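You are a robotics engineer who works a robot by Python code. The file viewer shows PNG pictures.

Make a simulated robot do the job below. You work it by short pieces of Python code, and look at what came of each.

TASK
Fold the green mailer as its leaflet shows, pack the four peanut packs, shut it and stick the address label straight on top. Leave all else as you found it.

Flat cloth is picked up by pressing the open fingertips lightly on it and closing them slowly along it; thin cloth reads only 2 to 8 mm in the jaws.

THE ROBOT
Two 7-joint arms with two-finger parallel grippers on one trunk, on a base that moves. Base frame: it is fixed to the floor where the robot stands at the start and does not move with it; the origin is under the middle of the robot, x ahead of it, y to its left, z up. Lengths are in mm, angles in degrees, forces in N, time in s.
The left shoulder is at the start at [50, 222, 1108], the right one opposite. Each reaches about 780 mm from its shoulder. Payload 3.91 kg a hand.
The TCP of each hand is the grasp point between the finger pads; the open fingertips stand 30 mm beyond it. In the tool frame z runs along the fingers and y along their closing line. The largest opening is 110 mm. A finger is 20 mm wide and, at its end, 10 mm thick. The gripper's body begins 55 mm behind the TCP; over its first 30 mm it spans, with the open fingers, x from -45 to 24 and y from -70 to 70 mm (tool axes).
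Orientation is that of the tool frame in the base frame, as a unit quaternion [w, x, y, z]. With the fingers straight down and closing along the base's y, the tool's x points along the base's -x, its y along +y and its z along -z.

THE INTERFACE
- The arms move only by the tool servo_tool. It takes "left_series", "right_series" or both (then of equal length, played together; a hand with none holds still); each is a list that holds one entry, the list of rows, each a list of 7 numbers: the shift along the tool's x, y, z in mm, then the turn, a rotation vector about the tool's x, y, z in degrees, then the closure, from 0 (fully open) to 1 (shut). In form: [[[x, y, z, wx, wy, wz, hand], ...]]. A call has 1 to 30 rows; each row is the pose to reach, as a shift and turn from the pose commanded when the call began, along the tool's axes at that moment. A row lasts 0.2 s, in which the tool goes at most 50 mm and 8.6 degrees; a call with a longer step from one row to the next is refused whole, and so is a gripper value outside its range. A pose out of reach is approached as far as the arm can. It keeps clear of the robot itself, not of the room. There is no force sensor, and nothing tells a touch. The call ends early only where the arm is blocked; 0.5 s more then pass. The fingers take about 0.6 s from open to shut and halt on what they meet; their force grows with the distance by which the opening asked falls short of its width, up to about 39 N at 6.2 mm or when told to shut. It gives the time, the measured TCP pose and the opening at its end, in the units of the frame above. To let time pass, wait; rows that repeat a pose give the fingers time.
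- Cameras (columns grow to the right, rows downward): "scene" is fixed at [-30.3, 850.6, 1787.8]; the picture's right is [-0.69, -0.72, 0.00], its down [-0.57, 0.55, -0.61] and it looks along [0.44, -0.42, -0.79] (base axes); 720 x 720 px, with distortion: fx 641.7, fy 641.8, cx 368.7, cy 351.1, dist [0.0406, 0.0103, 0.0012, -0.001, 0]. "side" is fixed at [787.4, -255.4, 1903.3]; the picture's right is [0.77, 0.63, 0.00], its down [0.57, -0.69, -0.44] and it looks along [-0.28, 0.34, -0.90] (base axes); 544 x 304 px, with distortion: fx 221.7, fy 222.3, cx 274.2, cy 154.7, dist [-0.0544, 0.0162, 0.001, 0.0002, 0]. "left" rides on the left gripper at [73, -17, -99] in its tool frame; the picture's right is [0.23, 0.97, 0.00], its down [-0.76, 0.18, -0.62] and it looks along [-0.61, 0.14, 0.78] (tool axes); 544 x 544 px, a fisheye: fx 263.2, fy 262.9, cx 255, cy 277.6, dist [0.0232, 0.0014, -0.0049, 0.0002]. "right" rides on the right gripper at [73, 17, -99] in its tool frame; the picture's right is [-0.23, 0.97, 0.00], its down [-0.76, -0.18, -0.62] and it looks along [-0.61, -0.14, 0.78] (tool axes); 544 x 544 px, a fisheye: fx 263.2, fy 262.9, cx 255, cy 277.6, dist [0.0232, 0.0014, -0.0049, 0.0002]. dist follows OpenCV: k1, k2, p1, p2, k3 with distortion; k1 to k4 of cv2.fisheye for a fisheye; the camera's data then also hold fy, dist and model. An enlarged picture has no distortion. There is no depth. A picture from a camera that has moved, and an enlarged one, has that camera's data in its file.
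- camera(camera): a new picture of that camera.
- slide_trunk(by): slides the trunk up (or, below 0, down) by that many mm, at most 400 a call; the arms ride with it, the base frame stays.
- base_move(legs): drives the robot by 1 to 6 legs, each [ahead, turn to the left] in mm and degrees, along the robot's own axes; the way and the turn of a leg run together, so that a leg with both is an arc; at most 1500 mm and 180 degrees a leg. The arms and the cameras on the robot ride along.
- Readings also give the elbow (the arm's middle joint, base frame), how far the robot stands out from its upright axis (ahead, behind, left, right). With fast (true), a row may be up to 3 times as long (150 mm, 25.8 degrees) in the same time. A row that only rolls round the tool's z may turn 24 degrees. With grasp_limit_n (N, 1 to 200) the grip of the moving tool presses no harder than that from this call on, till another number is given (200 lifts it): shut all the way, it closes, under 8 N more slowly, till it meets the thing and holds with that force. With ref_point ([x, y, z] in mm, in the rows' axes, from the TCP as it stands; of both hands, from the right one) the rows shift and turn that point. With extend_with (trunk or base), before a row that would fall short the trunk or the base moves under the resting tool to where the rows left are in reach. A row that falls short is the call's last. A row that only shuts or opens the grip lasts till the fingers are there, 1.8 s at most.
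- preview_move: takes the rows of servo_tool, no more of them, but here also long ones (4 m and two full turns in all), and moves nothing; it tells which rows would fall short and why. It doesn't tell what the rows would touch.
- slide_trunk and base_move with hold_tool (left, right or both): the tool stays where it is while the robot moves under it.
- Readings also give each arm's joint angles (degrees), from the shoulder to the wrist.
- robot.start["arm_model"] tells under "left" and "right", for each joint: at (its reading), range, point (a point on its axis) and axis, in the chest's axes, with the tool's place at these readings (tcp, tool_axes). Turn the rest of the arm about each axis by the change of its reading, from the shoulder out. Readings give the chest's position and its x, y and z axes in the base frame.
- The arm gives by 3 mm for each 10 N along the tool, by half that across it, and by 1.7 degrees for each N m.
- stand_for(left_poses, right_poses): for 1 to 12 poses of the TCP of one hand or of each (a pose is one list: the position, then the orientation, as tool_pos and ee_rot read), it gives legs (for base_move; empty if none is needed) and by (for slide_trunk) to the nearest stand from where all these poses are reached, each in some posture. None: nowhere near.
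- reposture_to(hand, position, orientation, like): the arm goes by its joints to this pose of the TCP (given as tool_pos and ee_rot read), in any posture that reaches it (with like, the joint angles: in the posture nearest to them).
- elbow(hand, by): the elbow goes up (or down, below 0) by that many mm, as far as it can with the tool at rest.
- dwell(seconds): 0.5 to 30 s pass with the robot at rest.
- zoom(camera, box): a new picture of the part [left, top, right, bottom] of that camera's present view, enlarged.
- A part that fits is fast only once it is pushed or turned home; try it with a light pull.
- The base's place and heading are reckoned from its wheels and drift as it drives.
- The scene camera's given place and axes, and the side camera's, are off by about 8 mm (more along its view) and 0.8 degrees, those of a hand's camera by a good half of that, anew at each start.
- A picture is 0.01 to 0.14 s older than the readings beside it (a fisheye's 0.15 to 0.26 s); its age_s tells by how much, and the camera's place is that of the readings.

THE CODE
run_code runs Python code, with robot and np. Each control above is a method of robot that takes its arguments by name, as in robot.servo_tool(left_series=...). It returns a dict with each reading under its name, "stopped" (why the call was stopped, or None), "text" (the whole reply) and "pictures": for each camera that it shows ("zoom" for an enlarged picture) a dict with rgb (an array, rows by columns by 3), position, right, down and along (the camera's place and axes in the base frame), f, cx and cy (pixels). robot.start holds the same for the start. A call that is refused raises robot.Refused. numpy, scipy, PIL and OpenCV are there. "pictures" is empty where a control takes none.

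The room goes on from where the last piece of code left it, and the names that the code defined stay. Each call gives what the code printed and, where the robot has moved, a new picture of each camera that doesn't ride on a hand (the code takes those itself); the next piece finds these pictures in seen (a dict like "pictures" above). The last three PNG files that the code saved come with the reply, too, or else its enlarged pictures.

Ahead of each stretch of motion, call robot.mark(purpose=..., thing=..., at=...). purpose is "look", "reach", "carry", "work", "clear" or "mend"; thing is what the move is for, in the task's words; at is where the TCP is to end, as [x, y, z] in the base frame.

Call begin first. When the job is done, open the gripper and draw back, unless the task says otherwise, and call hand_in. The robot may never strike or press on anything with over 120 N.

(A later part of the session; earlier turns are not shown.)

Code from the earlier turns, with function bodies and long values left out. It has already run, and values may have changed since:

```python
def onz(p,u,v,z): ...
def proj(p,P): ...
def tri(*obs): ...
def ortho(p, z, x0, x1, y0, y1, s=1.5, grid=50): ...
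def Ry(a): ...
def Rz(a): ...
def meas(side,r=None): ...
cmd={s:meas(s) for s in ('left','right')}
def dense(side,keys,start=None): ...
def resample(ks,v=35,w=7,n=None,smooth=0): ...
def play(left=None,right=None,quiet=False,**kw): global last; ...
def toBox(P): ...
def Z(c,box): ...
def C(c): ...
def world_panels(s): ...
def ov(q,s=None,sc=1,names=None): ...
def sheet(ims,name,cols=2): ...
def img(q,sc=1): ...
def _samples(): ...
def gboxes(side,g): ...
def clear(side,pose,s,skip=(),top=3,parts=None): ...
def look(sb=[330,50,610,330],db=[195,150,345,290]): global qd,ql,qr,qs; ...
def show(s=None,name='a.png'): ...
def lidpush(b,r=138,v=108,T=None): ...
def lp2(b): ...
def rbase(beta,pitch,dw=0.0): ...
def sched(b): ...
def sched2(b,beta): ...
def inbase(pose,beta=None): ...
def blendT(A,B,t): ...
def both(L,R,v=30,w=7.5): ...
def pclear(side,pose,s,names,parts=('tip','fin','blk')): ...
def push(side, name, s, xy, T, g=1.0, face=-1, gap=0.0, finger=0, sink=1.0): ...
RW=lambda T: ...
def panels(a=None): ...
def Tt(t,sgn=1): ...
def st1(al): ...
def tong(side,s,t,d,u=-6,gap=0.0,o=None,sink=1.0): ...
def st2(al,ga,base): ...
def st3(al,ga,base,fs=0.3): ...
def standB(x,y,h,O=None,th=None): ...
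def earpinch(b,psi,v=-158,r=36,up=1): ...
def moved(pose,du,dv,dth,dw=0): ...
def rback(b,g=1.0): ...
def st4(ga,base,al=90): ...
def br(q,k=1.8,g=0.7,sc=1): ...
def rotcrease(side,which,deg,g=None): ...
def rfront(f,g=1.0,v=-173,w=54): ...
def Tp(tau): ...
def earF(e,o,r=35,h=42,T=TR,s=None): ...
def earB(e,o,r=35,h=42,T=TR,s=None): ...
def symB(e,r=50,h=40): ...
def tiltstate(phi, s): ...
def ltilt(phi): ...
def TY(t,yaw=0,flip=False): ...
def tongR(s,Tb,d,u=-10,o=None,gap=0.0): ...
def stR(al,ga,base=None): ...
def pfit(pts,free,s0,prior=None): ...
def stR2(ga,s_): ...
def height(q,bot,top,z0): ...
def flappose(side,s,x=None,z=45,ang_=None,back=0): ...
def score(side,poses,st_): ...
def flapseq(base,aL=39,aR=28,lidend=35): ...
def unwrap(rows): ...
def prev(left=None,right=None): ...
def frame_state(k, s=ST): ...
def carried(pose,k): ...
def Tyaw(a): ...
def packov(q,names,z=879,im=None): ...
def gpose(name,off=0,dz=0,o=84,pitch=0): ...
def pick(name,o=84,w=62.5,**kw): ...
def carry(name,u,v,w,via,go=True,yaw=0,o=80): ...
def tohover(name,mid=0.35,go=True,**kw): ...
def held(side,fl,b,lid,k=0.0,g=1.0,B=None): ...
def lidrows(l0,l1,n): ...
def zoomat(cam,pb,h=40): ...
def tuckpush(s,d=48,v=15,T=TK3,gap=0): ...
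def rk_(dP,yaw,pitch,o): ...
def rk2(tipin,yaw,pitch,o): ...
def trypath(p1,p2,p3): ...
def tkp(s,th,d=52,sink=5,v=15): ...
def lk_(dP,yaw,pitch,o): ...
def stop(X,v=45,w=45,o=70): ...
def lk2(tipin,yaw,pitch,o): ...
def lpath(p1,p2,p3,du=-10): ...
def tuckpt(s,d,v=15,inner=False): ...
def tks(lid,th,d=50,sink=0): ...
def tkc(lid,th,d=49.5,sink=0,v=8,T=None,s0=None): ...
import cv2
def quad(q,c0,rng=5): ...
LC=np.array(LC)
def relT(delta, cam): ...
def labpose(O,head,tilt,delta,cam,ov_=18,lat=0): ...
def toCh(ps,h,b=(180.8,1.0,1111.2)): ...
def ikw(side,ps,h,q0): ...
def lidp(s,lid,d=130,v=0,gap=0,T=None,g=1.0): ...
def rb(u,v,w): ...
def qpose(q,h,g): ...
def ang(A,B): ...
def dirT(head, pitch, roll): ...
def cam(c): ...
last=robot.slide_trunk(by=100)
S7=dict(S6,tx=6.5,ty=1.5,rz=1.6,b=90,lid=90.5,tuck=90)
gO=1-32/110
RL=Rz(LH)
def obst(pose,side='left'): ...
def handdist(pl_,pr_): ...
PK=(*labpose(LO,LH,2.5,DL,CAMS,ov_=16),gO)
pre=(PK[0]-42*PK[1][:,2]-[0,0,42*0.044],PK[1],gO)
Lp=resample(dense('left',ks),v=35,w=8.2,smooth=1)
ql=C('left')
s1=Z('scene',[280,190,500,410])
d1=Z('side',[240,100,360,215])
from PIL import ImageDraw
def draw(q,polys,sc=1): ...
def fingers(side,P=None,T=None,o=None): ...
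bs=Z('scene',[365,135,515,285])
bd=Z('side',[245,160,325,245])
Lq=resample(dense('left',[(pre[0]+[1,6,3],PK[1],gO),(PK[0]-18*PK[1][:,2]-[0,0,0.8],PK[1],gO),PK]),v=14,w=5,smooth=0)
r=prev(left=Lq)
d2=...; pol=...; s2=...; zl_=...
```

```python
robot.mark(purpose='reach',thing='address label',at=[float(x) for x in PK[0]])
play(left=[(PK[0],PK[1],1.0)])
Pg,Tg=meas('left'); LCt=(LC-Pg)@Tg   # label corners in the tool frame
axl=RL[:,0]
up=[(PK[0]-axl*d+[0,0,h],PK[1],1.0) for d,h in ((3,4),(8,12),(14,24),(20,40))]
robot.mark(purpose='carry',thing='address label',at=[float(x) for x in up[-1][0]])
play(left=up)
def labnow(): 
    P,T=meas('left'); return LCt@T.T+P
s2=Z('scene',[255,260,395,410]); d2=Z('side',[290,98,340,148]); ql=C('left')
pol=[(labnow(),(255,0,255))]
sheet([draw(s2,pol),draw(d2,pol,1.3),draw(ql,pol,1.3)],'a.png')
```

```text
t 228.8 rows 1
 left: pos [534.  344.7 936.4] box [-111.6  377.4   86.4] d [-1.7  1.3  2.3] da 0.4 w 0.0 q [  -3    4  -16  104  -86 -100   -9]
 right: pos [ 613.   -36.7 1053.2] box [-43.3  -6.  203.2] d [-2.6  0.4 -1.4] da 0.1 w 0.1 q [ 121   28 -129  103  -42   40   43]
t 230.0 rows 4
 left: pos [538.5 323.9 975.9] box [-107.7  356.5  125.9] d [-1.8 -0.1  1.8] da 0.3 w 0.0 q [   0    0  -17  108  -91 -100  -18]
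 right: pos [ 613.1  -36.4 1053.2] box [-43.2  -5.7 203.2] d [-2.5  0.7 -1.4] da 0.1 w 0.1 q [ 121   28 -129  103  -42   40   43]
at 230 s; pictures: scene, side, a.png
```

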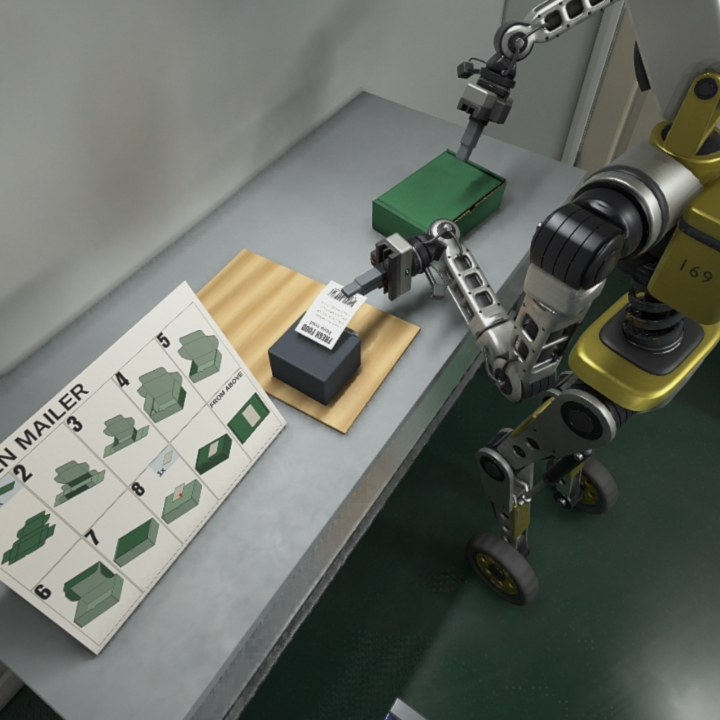

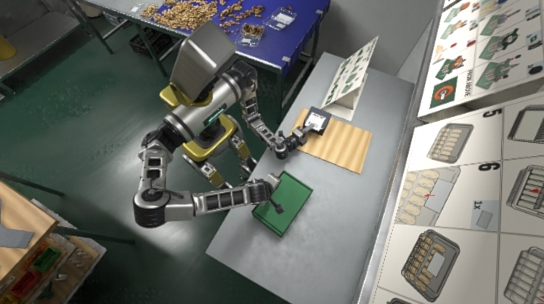

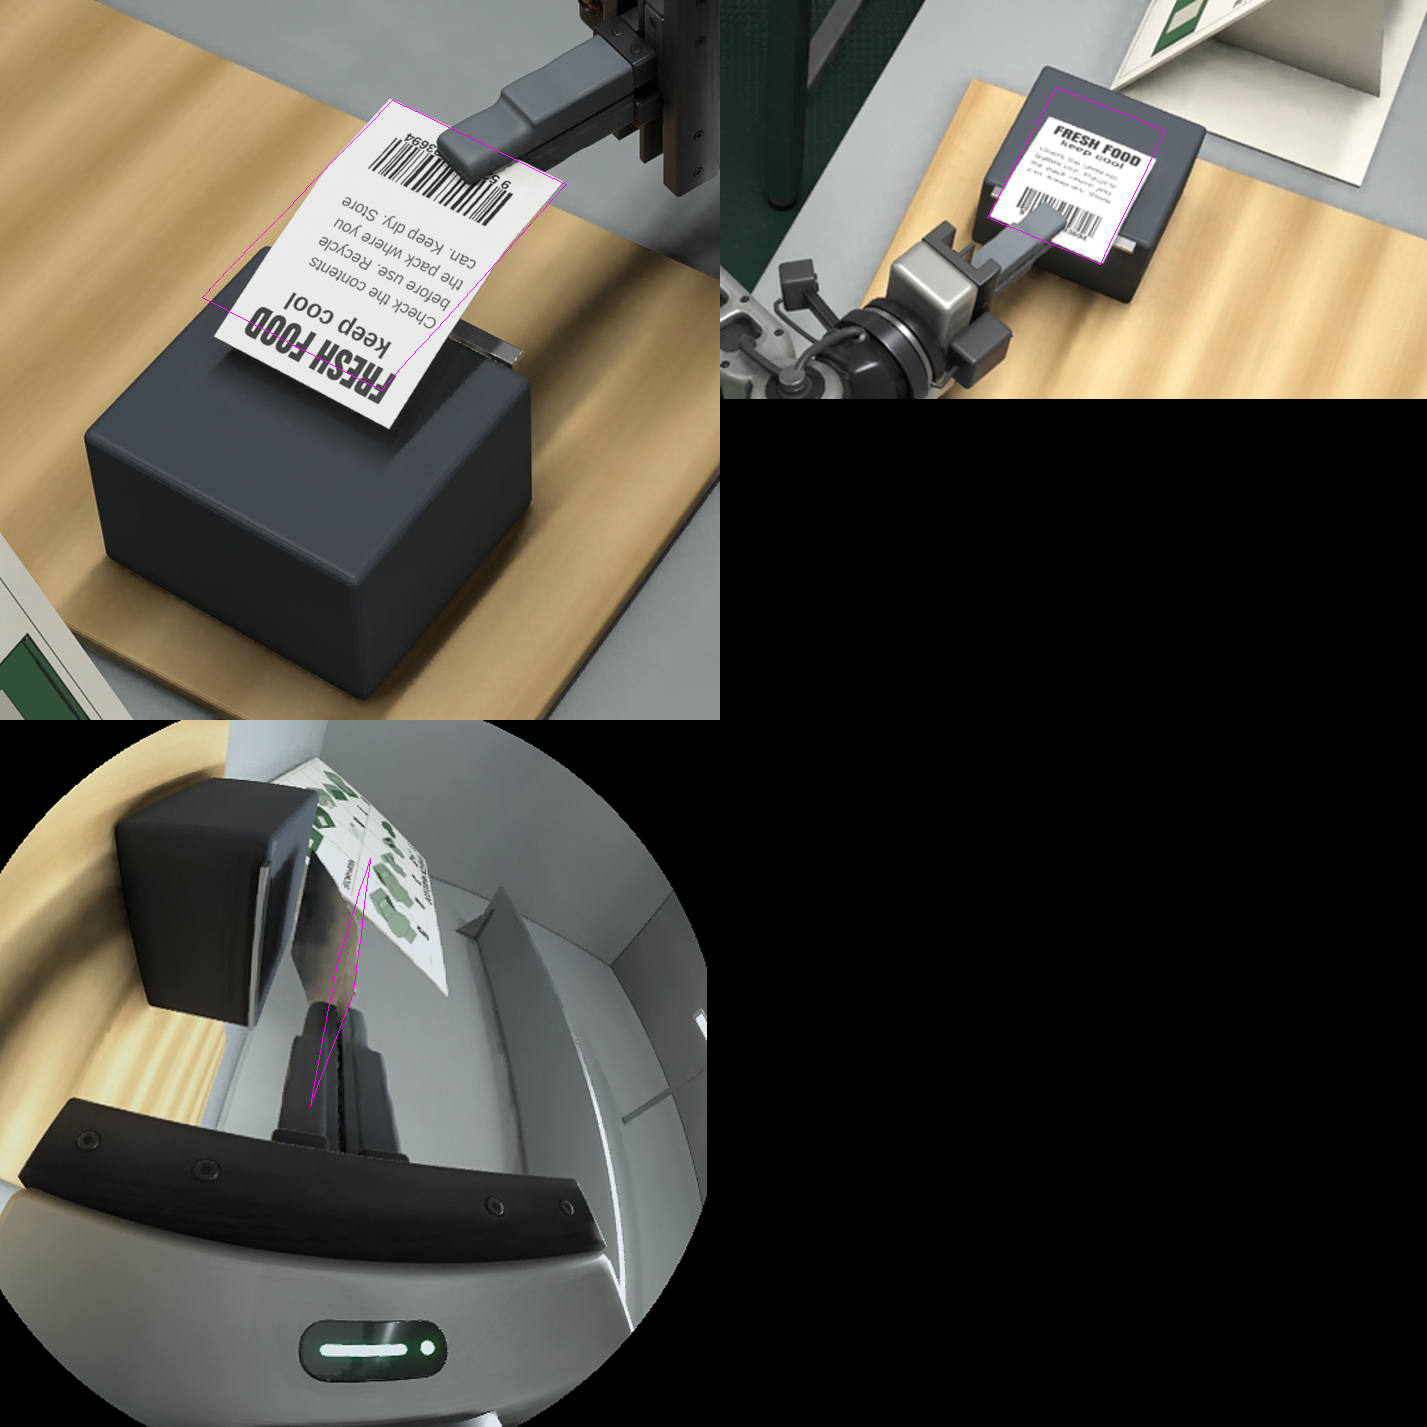

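```python
def corner(q,uv,r=7):
    g=np.asarray(q['rgb'])[:,:,2].astype(np.float32)
    return cv2.cornerSubPix(g,np.array([[uv]],np.float32),(r,r),(-1,-1),(3,40,.01))[0,0]
sa=[(390,99),(566,184),(390,429),(214,337)]
sb=[((1102-720)/1.3,264/1.3),((989-720)/1.3,217/1.3),((1048-720)/1.3,116/1.3),((1156-720)/1.3,157/1.3)]
LN=[]
for u1,u2 in zip(sa,sb):
    c1_=corner(s2,u1,6); c2_=corner(d2,u2,4); X,e=tri((s2,*c1_),(d2,*c2_)); LN.append(X); print(np.round(c1_,1),np.round(c2_,1),np.round(X,1),e)
LN=np.array(LN); print(np.round((LN-labnow())@RL,1))
for i,j in ((1,0),(2,3)): d=LN[j]-LN[i]; print('edge heading',np.degrees(np.arctan2(d[1],d[0])),np.linalg.norm(d))
d=LN[2]+LN[3]-LN[0]-LN[1]; print(np.degrees(np.arctan2(d[1],d[0])),np.linalg.norm(d)/2)
P,T=meas('left'); LNt=(LN-P)@T; print(np.round(LNt,1))
bs=Z('scene',[365,135,515,285]); bd=Z('side',[248,165,320,242])
z1=Z('scene',[366,190,396,220]); z2=Z('scene',[432,140,462,170]); z3=Z('scene',[485,168,515,198]); z4=Z('side',[272,222,292,240]); z5=Z('side',[300,178,320,196]); z6=Z('side',[273,162,293,180])
sheet([br(z1,sc=.6),br(z2,sc=.6),br(z3,sc=.6),br(z4,sc=.8),br(z5,sc=.8),br(z6,sc=.8)],'a.png')
sheet([br(bs),br(bd,sc=1.3)],'b.png')
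```

```text
[389.8  98.1] [293.6 202.4] [585.2 346.  974. ] [0.1, 0.1]
[562.7 181.2] [207.1 165.8] [510.9 329.1 975. ] [0.2, 0.2]
[388.5 428.7] [252.9  89.2] [486.1 436.1 948.1] [0.1, 0.1]
[213.4 335.8] [335.3 122.4] [560.6 453.  947.6] [0.0, 0.0]
[[  0.4  -0.6   1. ]
 [  0.7  -0.8   1.8]
 [ -3.8  -0.9 -25.4]
 [ -4.1  -1.  -25.7]]
edge heading 12.809917811184501 76.1401006010415
edge heading 12.854330572298357 76.39867224451265
102.99259653843762 112.9891533171736
[[-43.7  -1.2  27.5]
 [ 28.   -0.5   1.9]
 [ 65.6 -22.5 106.2]
 [ -6.3 -22.6 132. ]]
at 230 s; pictures: a.png, b.png
```

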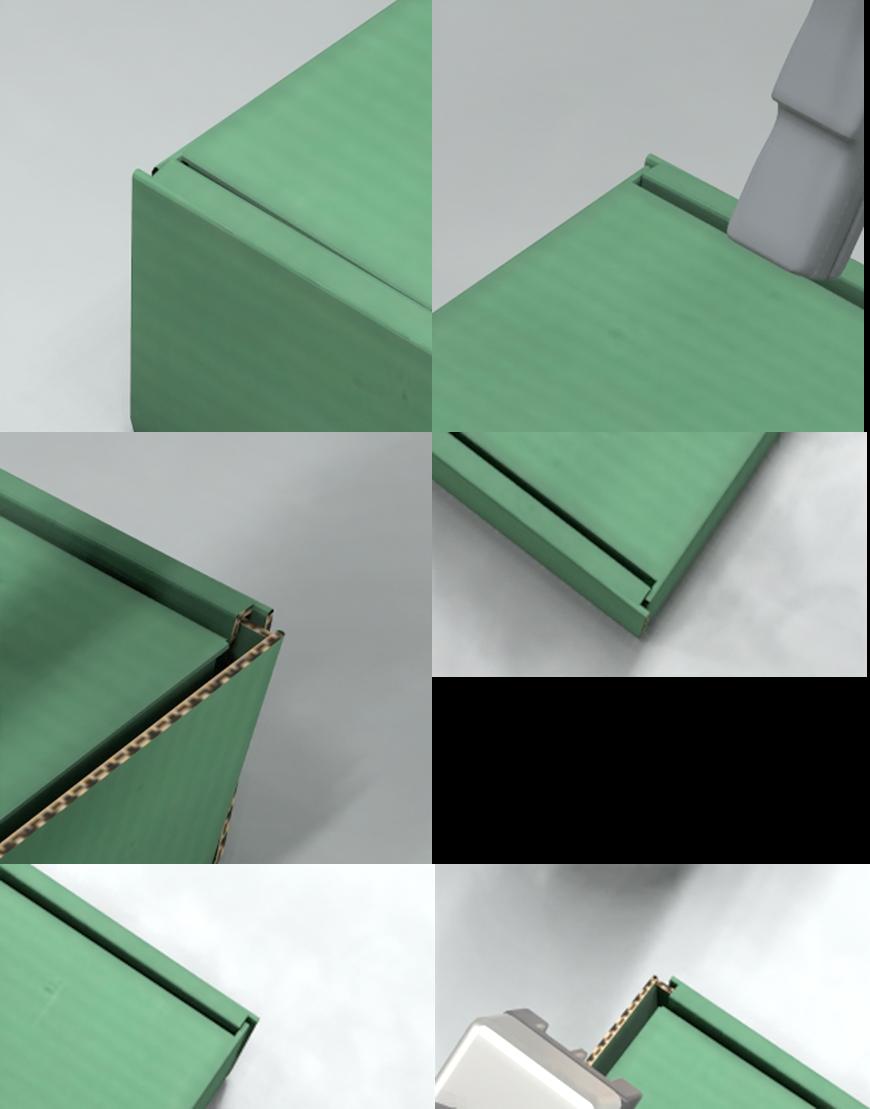

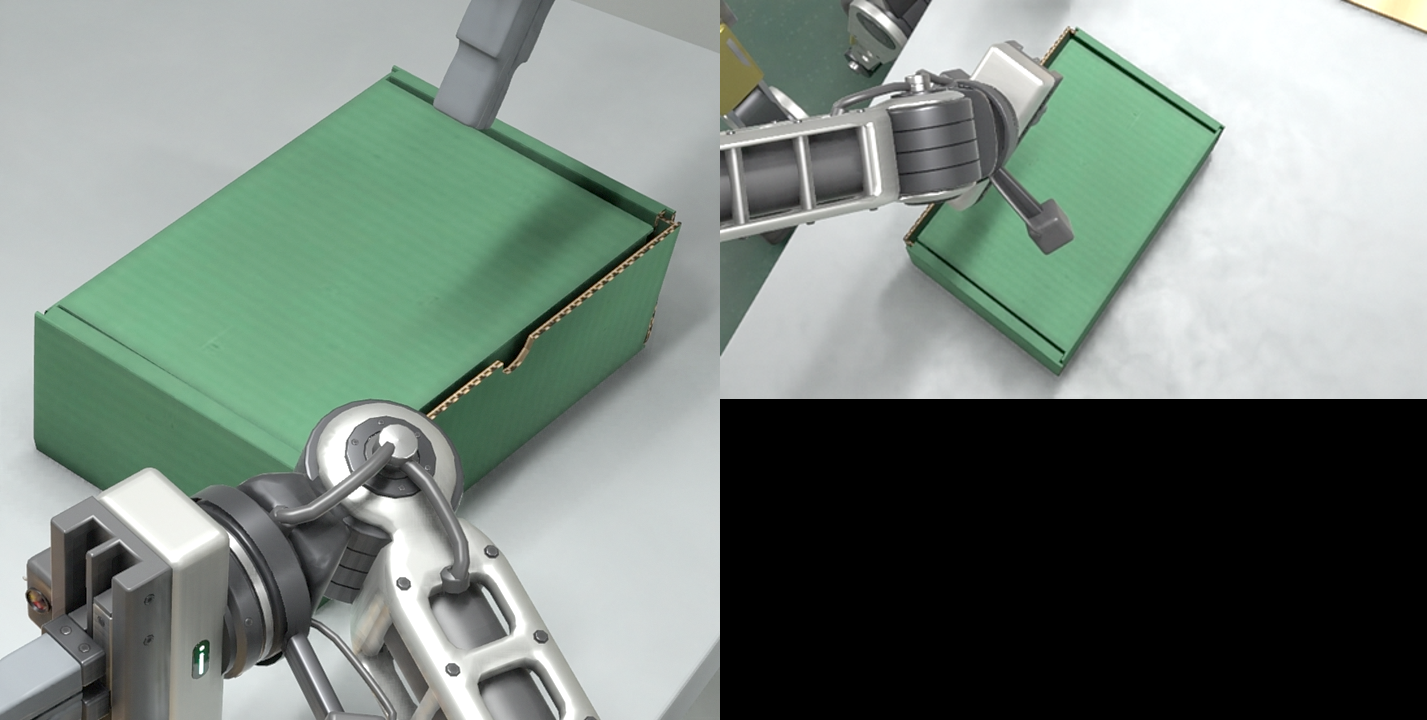

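```python
BLc,e1_=tri((z1,182/.6,158/.6),(z5,238/.8,169/.8)); BRc,e2_=tri((z2,209/.6,184/.6),(z4,222/.8,150/.8)); FRc,e3_=tri((z3,228/.6,209/.6),(bd,196/1.3,241/1.3))
FLc=onz(z6,229/.8,142/.8,FRc[2])
for X,e in ((BLc,e1_),(BRc,e2_),(FRc,e3_),(FLc,0)): print(np.round(X,1),np.round(toBox(X),1),e)
hd=lambda d: np.degrees(np.arctan2(d[1],d[0]))
print(hd(BLc-BRc)-90,hd(FLc-FRc)-90,hd(BRc-FRc),hd(BLc-FLc),np.linalg.norm(BLc-BRc),np.linalg.norm(BRc-FRc),np.linalg.norm(BLc-FLc))
LIDC=(BLc+BRc+FRc+FLc)/4; print(LIDC,toBox(LIDC))
# ortho views of the lid plane
o1=ortho(bs,926.5,560,770,-175,115,3,50); o2=ortho(bd,926.5,560,770,-175,115,3,50)
sheet([o1,o2],'a.png')
```

```text
[732.7  90.  927.1] [ 79.9 117.3  77.1] [0.9, 0.9]
[ 745.2 -138.1  926.1] [  86.1 -111.    76.1] [0.6, 0.6]
[ 592.8 -147.6  921.6] [ -66.5 -116.3   71.6] [0.5, 0.5]
[579.7  80.8 921.6] [-73.3 112.4  71.6] 0
3.149998923777332 3.28646422897792 3.581845830590399 3.4411915824559105 228.4414647332299 152.74800811639628 153.3231249039506
[662.6 -28.7 924.1] [ 6.5  0.6 74.1]
at 230 s; pictures: a.png
```

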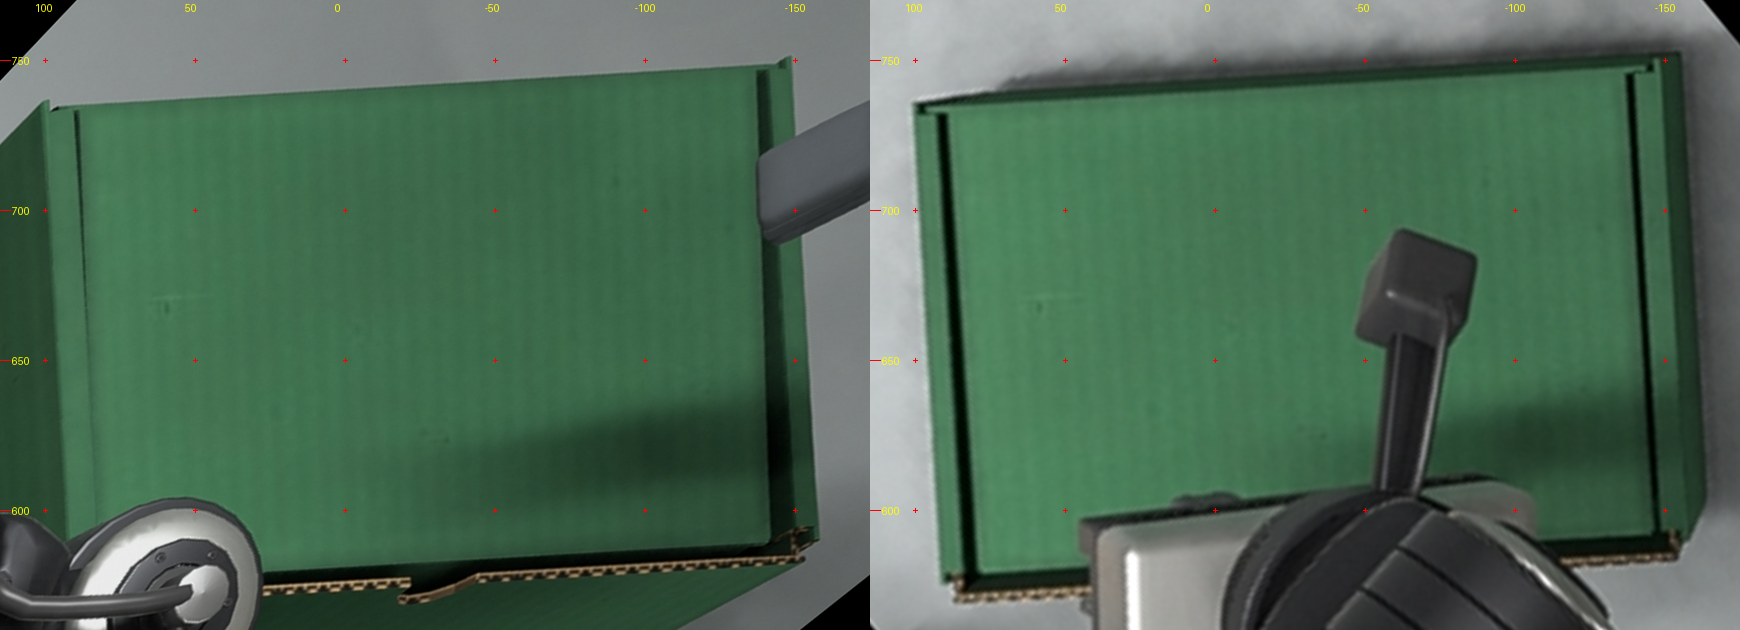

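```python
BH=3.3; LIDC=np.array([662.6,-28.7,925.3]); RB=Rz(BH)
def lidz(u): return 925.3+u*0.029
def LP(u,v,z): p=LIDC+RB@np.array([u,v,0.]); p[2]=z; return p
def toLid(p): d=RB.T@(np.array(p)-LIDC); d[2]=p[2]; return d
nt=(LNt[0]+LNt[1])/2; a_=(LNt[2]+LNt[3])/2-nt; dlt=np.degrees(np.arctan2(a_[0],a_[2])); e_=LNt[1]-LNt[0]; print(dlt,np.degrees(np.arctan2(-e_[2],e_[0])))
dlt=19.7
S7=dict(S7,tx=6.5,ty=0.8,rz=1.7,lid=91.5)
def hold(u,z,tilt=10,v=0,g=1.0,head=0):
    T=Rz(BH+head)@Ry(tilt)@relT(-dlt,1); return (LP(u,v,z)-T@nt,T,g)
fin=hold(57.15-113.1,942); print('final',clear('left',fin,S7,top=5))
hov=hold(57.15-105.5,980)
P0,T0=cmd['left']
mid=(np.array([590,185,1003.]),blendT(T0,hov[1],0.45),1.0)
Lc=resample(dense('left',[(P0+[8,-22,14],blendT(T0,hov[1],0.06),1.0),mid,(hov[0]+[-2,45,12],blendT(T0,hov[1],0.88),1.0),hov]),v=26,w=7,smooth=1)
TP=RB@Ry(-10)@np.c_[[1,0,0],[0,-1,0],[0,0,-1]]; print(np.round(TP,2))
def pressp(u,dz,v=0): return (LP(u,v,lidz(u)+dz)-TP@np.array([-10,0,30]),TP,1.0)
Rc=resample(dense('right',[pressp(50,62)]),n=len(Lc)-4)
for i,p in enumerate(Lc):
    q=Rc[min(i,len(Rc)-1)]; lab=LNt@p[1].T+p[0]
    print(np.round(p[0]),'far z',np.round(lab[2:,2].min()),'wr',np.round(p[0]-190*p[1][:,2]),obst(p)[0],clear('left',p,S7,top=1),handdist(p,q))
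r=prev(left=Lc+[fin],right=Rc+[Rc[-1]]*4+[pressp(50,0)])
```

```text
19.753433351901464 19.649503745702372
final [(2.8, 'fin-', 'lid'), (3.9, 'fin-', 'front'), (4.3, 'tip-', 'lid'), (5.6, 'fin-', 'tuck'), (14.0, 'tip-', 'tuck')]
[[ 1.   0.1  0.2]
 [ 0.1 -1.   0. ]
 [ 0.2  0.  -1. ]]
[548. 304. 985.] far z 956.0 wr [506. 118. 995.] (61.8, 'tip-', 'bar') [(33.4, 'wrist', 'front')] 110
[555. 283. 990.] far z 960.0 wr [ 492.  104. 1001.] (68.4, 'body', 'board') [(43.7, 'wrist', 'front')] 112
[563. 262. 993.] far z 962.0 wr [ 479.   92. 1006.] (72.5, 'body', 'board') [(45.0, 'body', 'front')] 118
[570. 242. 996.] far z 963.0 wr [ 467.   82. 1011.] (75.7, 'body', 'board') [(39.0, 'body', 'front')] 124
[577. 221. 998.] far z 964.0 wr [ 457.   75. 1015.] (79.6, 'body', 'board') [(36.2, 'body', 'front')] 118
[ 582.  199. 1000.] far z 964.0 wr [ 446.   69. 1018.] (84.8, 'body', 'board') [(29.7, 'body', 'front')] 113
[ 587.  176. 1000.] far z 964.0 wr [ 436.   63. 1021.] (92.0, 'body', 'board') [(19.7, 'body', 'wL')] 104
[ 591.  153. 1001.] far z 963.0 wr [ 428.   59. 1023.] (101.0, 'body', 'board') [(16.7, 'body', 'front')] 91
[ 594.  129. 1000.] far z 961.0 wr [ 421.   54. 1024.] (111.5, 'body', 'board') [(21.1, 'body', 'front')] 84
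[595. 104. 999.] far z 959.0 wr [ 415.   50. 1024.] (113.2, 'cam', 'board') [(26.7, 'body', 'front')] 87
[597.  79. 998.] far z 957.0 wr [ 412.   47. 1025.] (115.4, 'cam', 'board') [(32.4, 'body', 'front')] 79
[599.  54. 996.] far z 954.0 wr [ 411.   44. 1024.] (118.7, 'cam', 'board') [(37.0, 'body', 'front')] 72
[600.  29. 993.] far z 951.0 wr [ 413.   41. 1023.] (123.5, 'cam', 'board') [(33.8, 'body', 'front')] 74
[602.   4. 989.] far z 946.0 wr [ 417.   38. 1020.] (129.4, 'cam', 'board') [(29.8, 'body', 'front')] 78
[603. -20. 983.] far z 939.0 wr [ 423.   34. 1014.] (132.6, 'cam', 'board') [(25.2, 'body', 'front')] 76
16 rows: every row is in reach
at 230 s; pictures: scene, side
```

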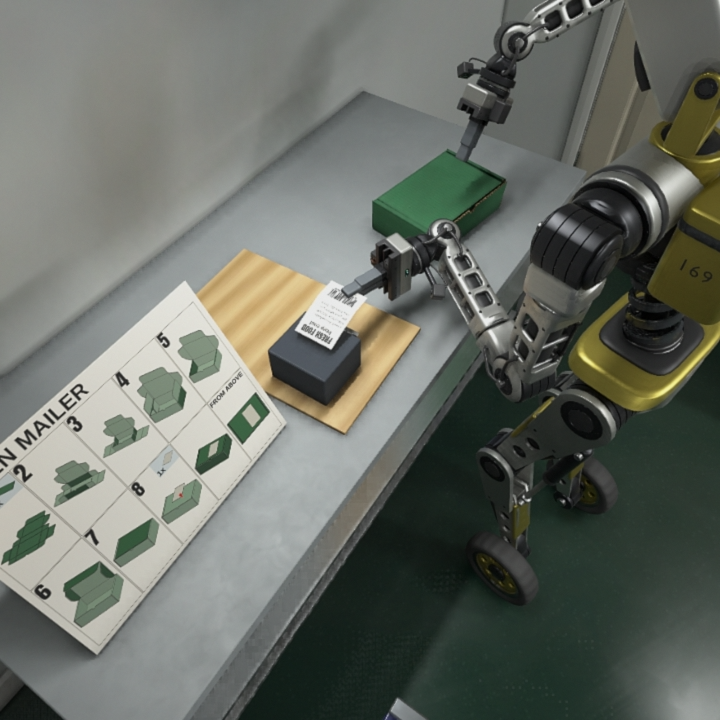

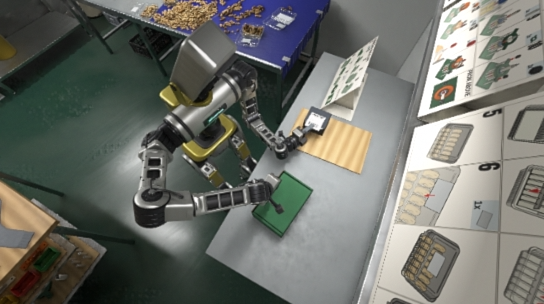

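```python
hov=hold(57.15-105.5,983)
Lc=resample(dense('left',[(P0+[6,-22,15],blendT(T0,hov[1],0.06),1.0),(np.array([586,185,1006.]),blendT(T0,hov[1],0.45),1.0),(hov[0]+[-3,45,12],blendT(T0,hov[1],0.88),1.0),hov]),v=26,w=7,smooth=1)
Lc=Lc[:-1]+[(hov[0]+(Lc[-2][0]-hov[0])*.33,blendT(Lc[-2][1],hov[1],.67),1.0),hov]
Rc=resample(dense('right',[pressp(50,62)]),n=10)
r=prev(left=Lc,right=Rc)
if 'every row' in r['text']:
    robot.mark(purpose='carry',thing='address label',at=[float(x) for x in hov[0]])
    play(left=Lc,right=Rc)
    s2=Z('scene',[365,120,515,280]); d2=Z('side',[245,160,325,245]); qr=C('right'); ql=C('left')
    P,T=meas('left'); tgt=np.array([LP(u,v,lidz(u)) for u,v in ((-57.15,-38.1),(-57.15,38.1),(57.15,38.1),(57.15,-38.1))])
    pol=[(LNt@T.T+P,(255,0,255)),(tgt,(255,255,0))]
    sheet([draw(s2,pol),draw(d2,pol,1.3),draw(qr,pol,1.3),draw(ql,pol,1.3)],'a.png')
```

```text
16 rows: every row is in reach
t 233.6 rows 16
 left: pos [601.2 -19.7 986.2] box [-54.6  11.3 136.2] d [-1.5  0.1  0.4] da 0.2 w 0.0 q [  9  12 -55 119 -43 -54 -35]
 right: pos [ 715.4  -25.4 1018.1] box [ 59.4   2.4 168.1] d [-1.7  0.2 -1.9] da 0.6 w 0.1 q [ 112    5 -127   74  -64   60   54]
at 234 s; pictures: scene, side, a.png
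```

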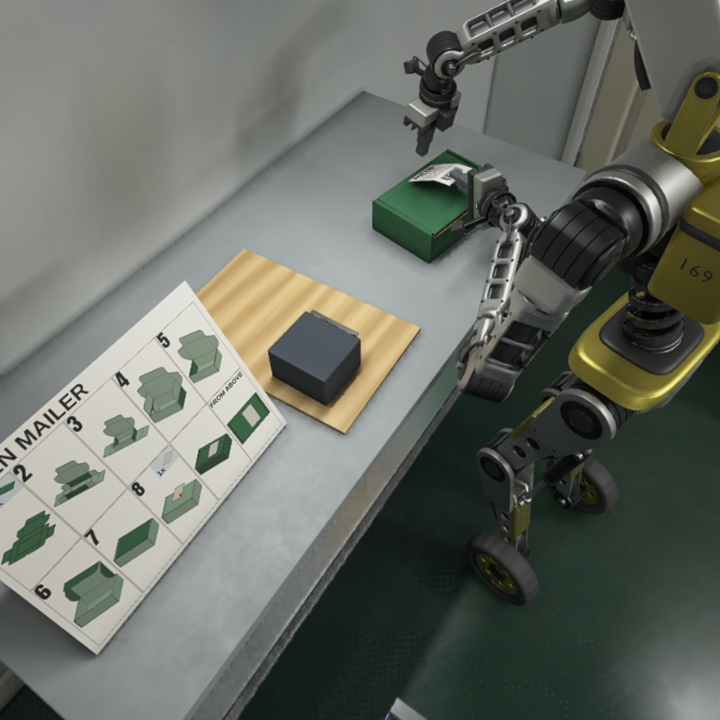

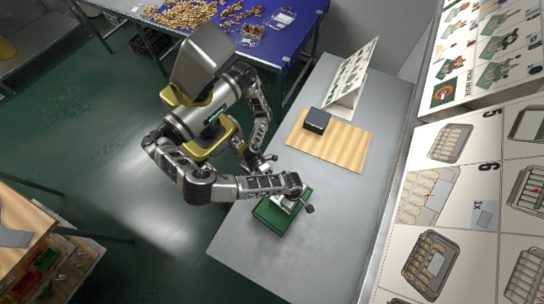

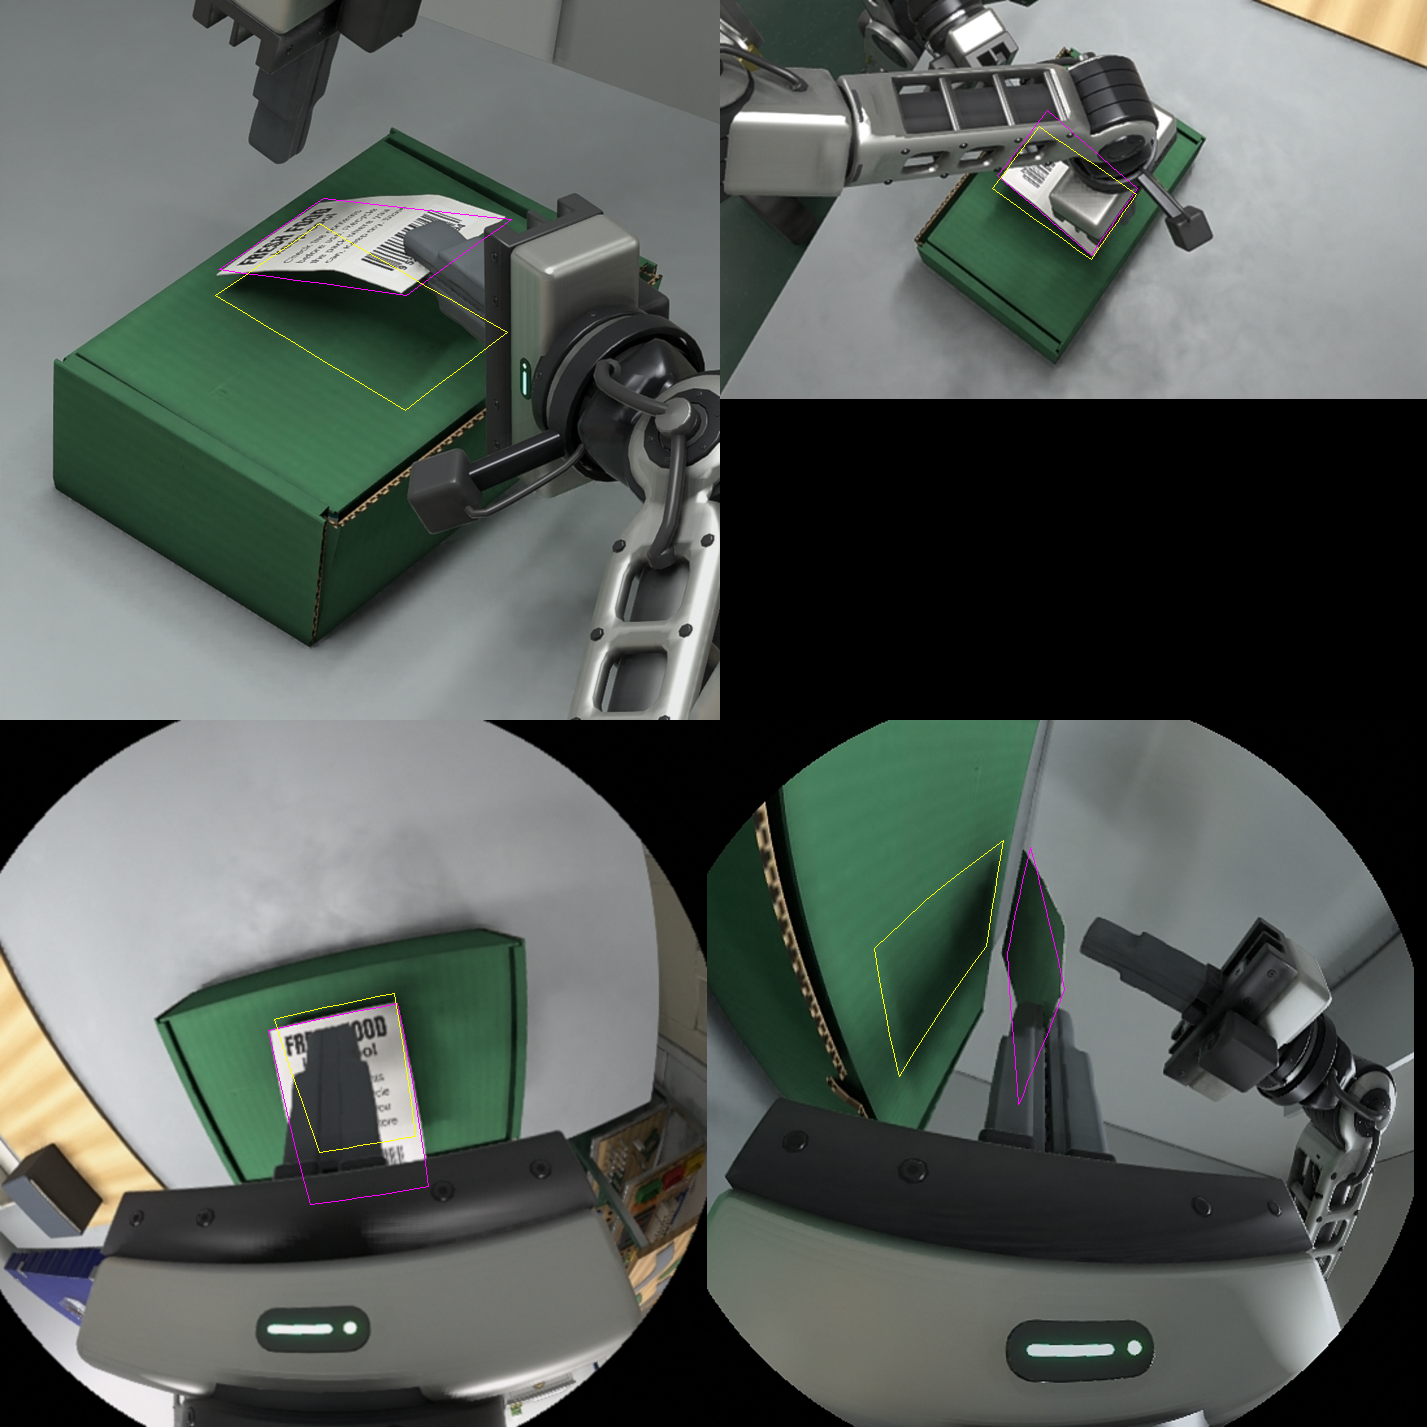

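```python
s3=Z('scene',[405,150,480,200]); r3=Z('right',[190,200,350,360]); d3=Z('side',[262,186,302,220])
sheet([img(s3),img(r3),img(d3)],'a.png')
pr=LNt@T.T+P
for q in (s3,r3,d3): print(np.round(proj(q,pr),1).tolist())
```

```text
[[658.1, 303.0], [434.5, 462.9], [36.9, 409.6], [258.9, 257.2]]
[[466.5, 534.6], [164.3, 577.1], [63.3, 139.1], [384.1, 69.3]]
[[154.1, 105.5], [249.4, -19.6], [423.3, 130.1], [333.8, 258.6]]
at 234 s; pictures: a.png
```

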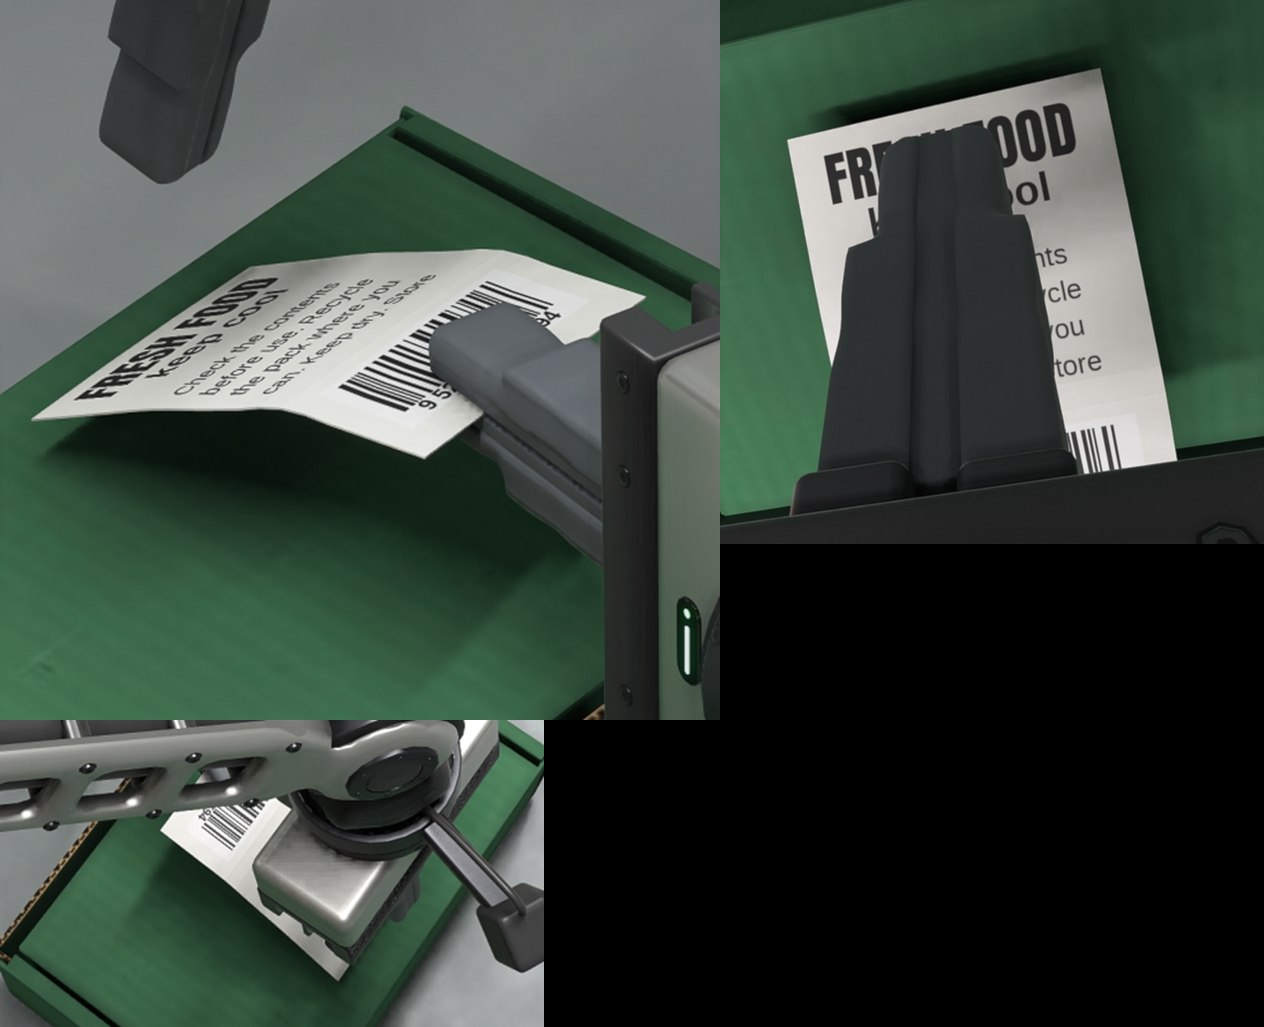

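```python
NR,e=tri((s3,646,297),(d3,161,830-720)); print('near right',np.round(toLid(NR),1),e)
FRl,e=tri((s3,249,267),(d3,340,981-720)); print('far right',np.round(toLid(FRl),1),e)
X,e=tri((s3,249,267),(d3,340,261),(r3,380,68)); print('far right+r',np.round(toLid(X),1),e)
FLl,e=tri((s3,31,420),(r3,67,139)); print('far left',np.round(toLid(FLl),1),e, np.round(toLid(onz(s3,31,420,FRl[2])),1))
print('near left',np.round(toLid(onz(s3,426,459,NR[2])),1))
print('pred',np.round([toLid(p) for p in pr],1))
```

```text
near right [-46.3 -37.8 982.7] [0.3, 0.3]
far right [ 58.  -36.5 939.5] [0.6, 0.6]
far right+r [ 57.  -36.5 940.5] [0.5, 1.5, 1.6]
far left [ 55.4  39.3 940.6] [1.0, 1.0] [ 57.   38.8 939.5]
near left [-46.9  37.3 982.7]
pred [[-49.9 -37.9 982.9]
 [-49.8  38.3 983.8]
 [ 55.6  38.8 943. ]
 [ 55.6 -37.6 942.6]]
at 234 s; pictures: none, as the robot has not moved
```

```python
hdg=-0.5
Ll=[hold(u,z,head=hdg,v=0.2) for u,z in ((-48.5,976),(-48.6,970),(-51.8,963),(-54.6,954),(-56.2,947),(-57.0,942))]
print(clear('left',Ll[-1],S7,top=3))
Rl=[pressp(50,62),pressp(50,58),pressp(49,50),pressp(48,40),pressp(47,28),pressp(46,16),pressp(46,6),pressp(46,-0.5)]
r=prev(left=Ll,right=Rl)
if 'every row' in r['text']:
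    robot.mark(purpose='carry',thing='address label',at=[float(x) for x in Ll[-1][0]])
    play(left=Ll,right=Rl)
    s2=Z('scene',[395,145,490,240]); d2=Z('side',[255,175,310,230]); qr=C('right'); ql=Z('left',[160,70,340,300])
    pol=[(tgt,(255,255,0))]
    sheet([draw(s2,pol),draw(d2,pol,1.3),draw(qr,pol,1.3),draw(ql,pol,1.3)],'a.png')
```

```text
[(2.7, 'fin-', 'lid'), (3.8, 'fin-', 'front'), (4.5, 'tip-', 'lid')]
8 rows: every row is in reach
t 235.5 rows 8
 left: pos [593.8 -20.5 945.5] box [-62.   10.7  95.5] d [-0.4 -0.5  0.7] da 0.4 w 0.0 q [  4  13 -56 114 -50 -48 -27]
 right: pos [711.3 -24.2 958.4] box [ 55.3   3.7 108.4] d [-1.8  1.6  1. ] da 0.5 w 0.1 q [ 104    5 -128   73  -72   56   58]
at 235 s; pictures: scene, side, a.png
```

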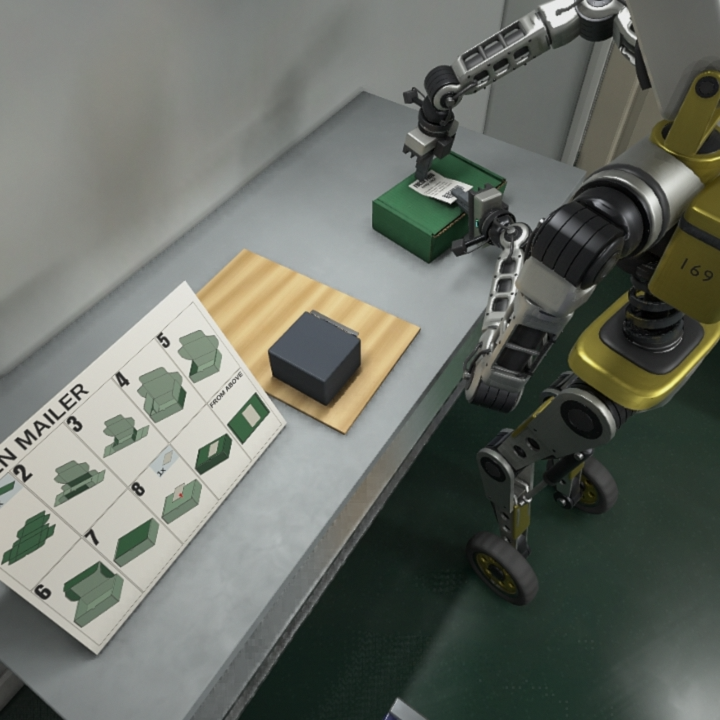

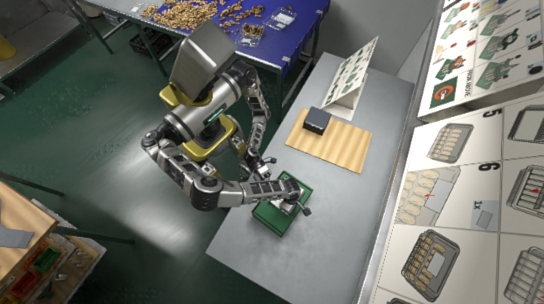

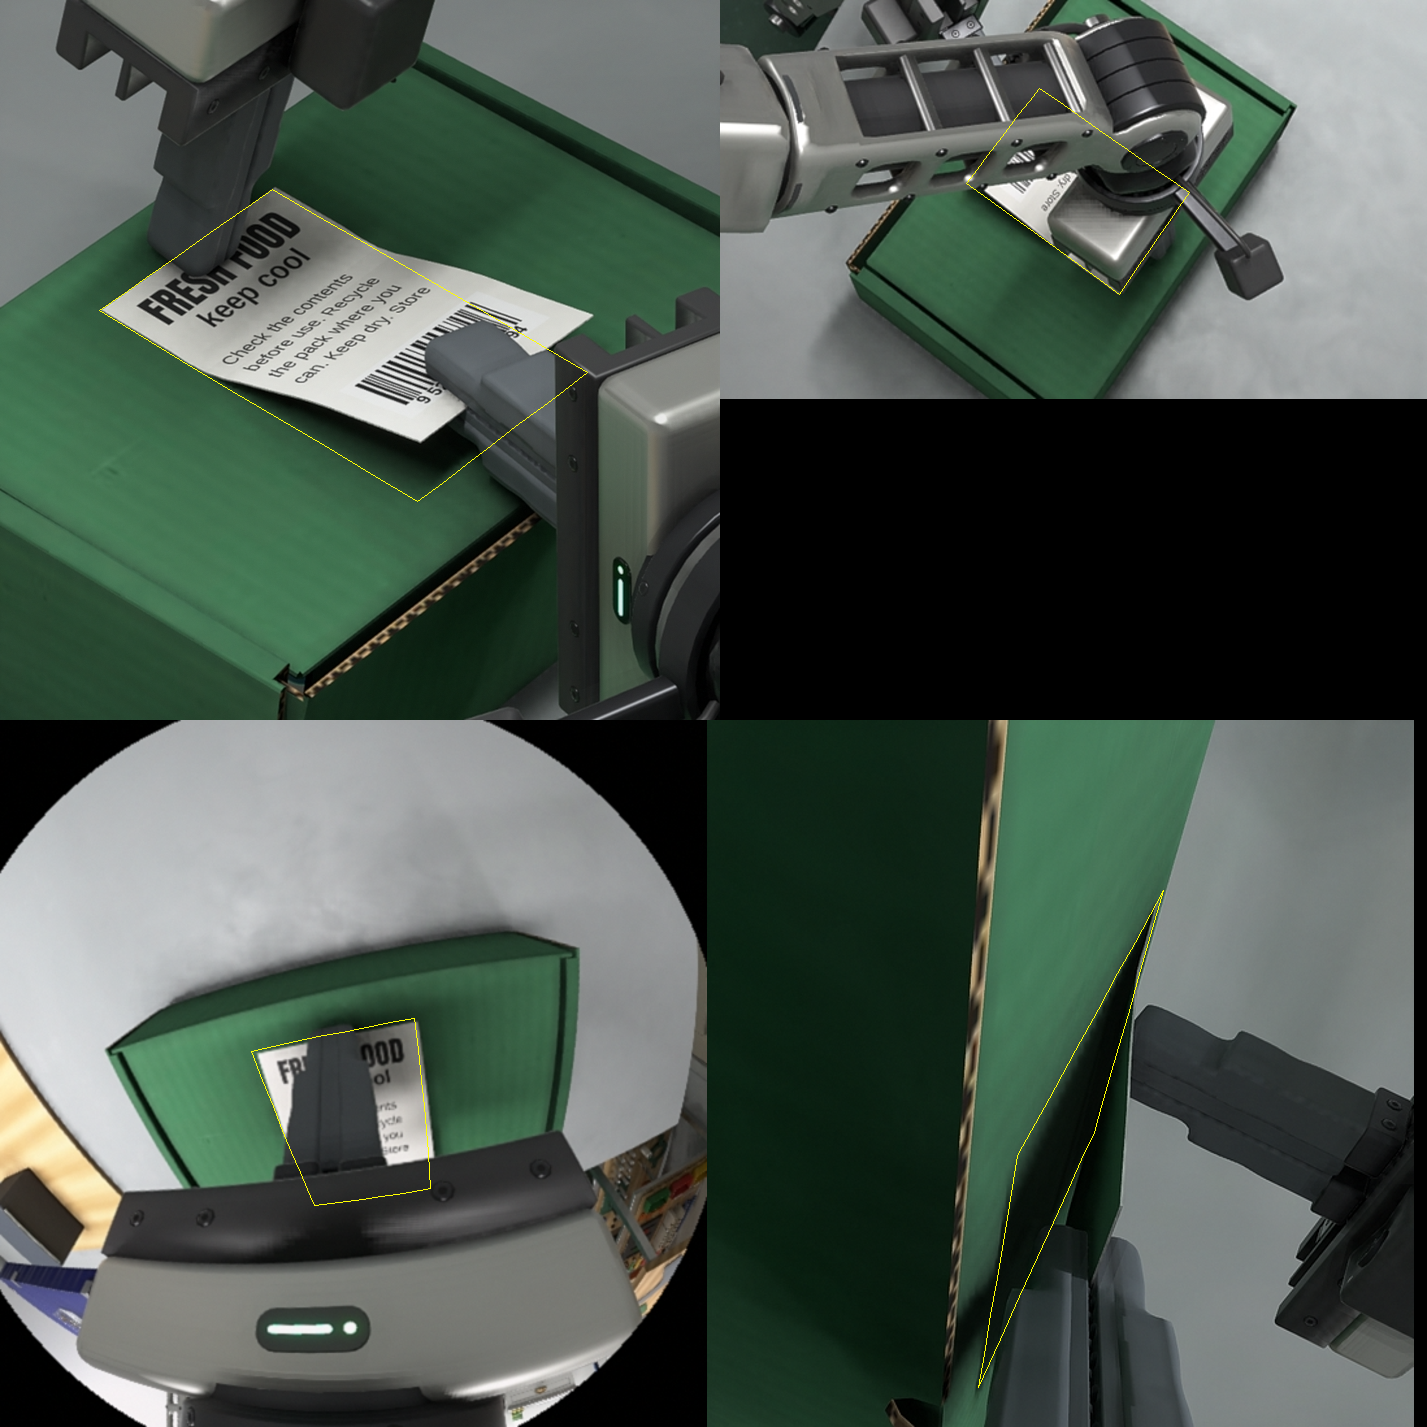

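```python
g8=1-8/110
def stopF(u,z,tilt=18,v=4):
    T=Rz(BH)@Ry(tilt)@relT(-dlt,1); cs=np.array([[x,y,30] for x in (-10,10) for y in (-14,14)])@T.T; lead=(cs@RB[:,0]).max()-30*T[:,2]@RB[:,0]
    return (LP(u-lead,v,z)-30*T[:,2],T,g8)
Lr=[hold(-57,945.5,head=hdg,g=g8),hold(-66,946,head=hdg,g=g8),hold(-82,947,head=hdg,g=g8),hold(-100,947,tilt=11,g=g8),stopF(-94,936,13),stopF(-95,922,16),stopF(-92,911),stopF(-87,908)]
for p in Lr: print(np.round(toLid(p[0]+30*p[1][:,2]),1),clear('left',p,S7,top=3),handdist(p,pressp(-56,0)))
Rr=[pressp(46,-1.5)]
r=prev(left=Lr,right=Rr)
```

```text
[-40.1   2.1 943.4] [(2.2, 'fin-', 'lid'), (3.2, 'fin-', 'front'), (4.1, 'tip-', 'lid')] 0
[-49.1   2.1 943.9] [(2.1, 'fin-', 'front'), (3.0, 'fin-', 'lid'), (3.8, 'fin-', 'tuck')] 0
[-65.1   2.1 944.9] [(0.3, 'fin-', 'front'), (6.1, 'tip-', 'lid'), (6.3, 'tip-', 'front')] 2
[-83.1   2.2 944.6] [(2.9, 'tip-', 'front'), (9.3, 'tip-', 'lid'), (9.3, 'tip-', 'tuck')] 15
[-100.4    4.   936. ] [(10.8, 'tip-', 'front'), (14.5, 'tip+', 'front'), (23.1, 'tip-', 'lid')] 33
[-102.1    4.   922. ] [(8.9, 'tip+', 'front'), (12.9, 'tip-', 'front'), (21.2, 'tip+', 'lid')] 37
[-99.5   4.  911. ] [(4.6, 'tip+', 'front'), (11.5, 'tip-', 'front'), (15.7, 'tip+', 'lid')] 36
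[-94.5   4.  908. ] [(0.7, 'tip+', 'front'), (7.0, 'tip-', 'front'), (10.9, 'tip+', 'lid')] 31
8 rows: every row is in reach
at 235 s; pictures: scene, side
```

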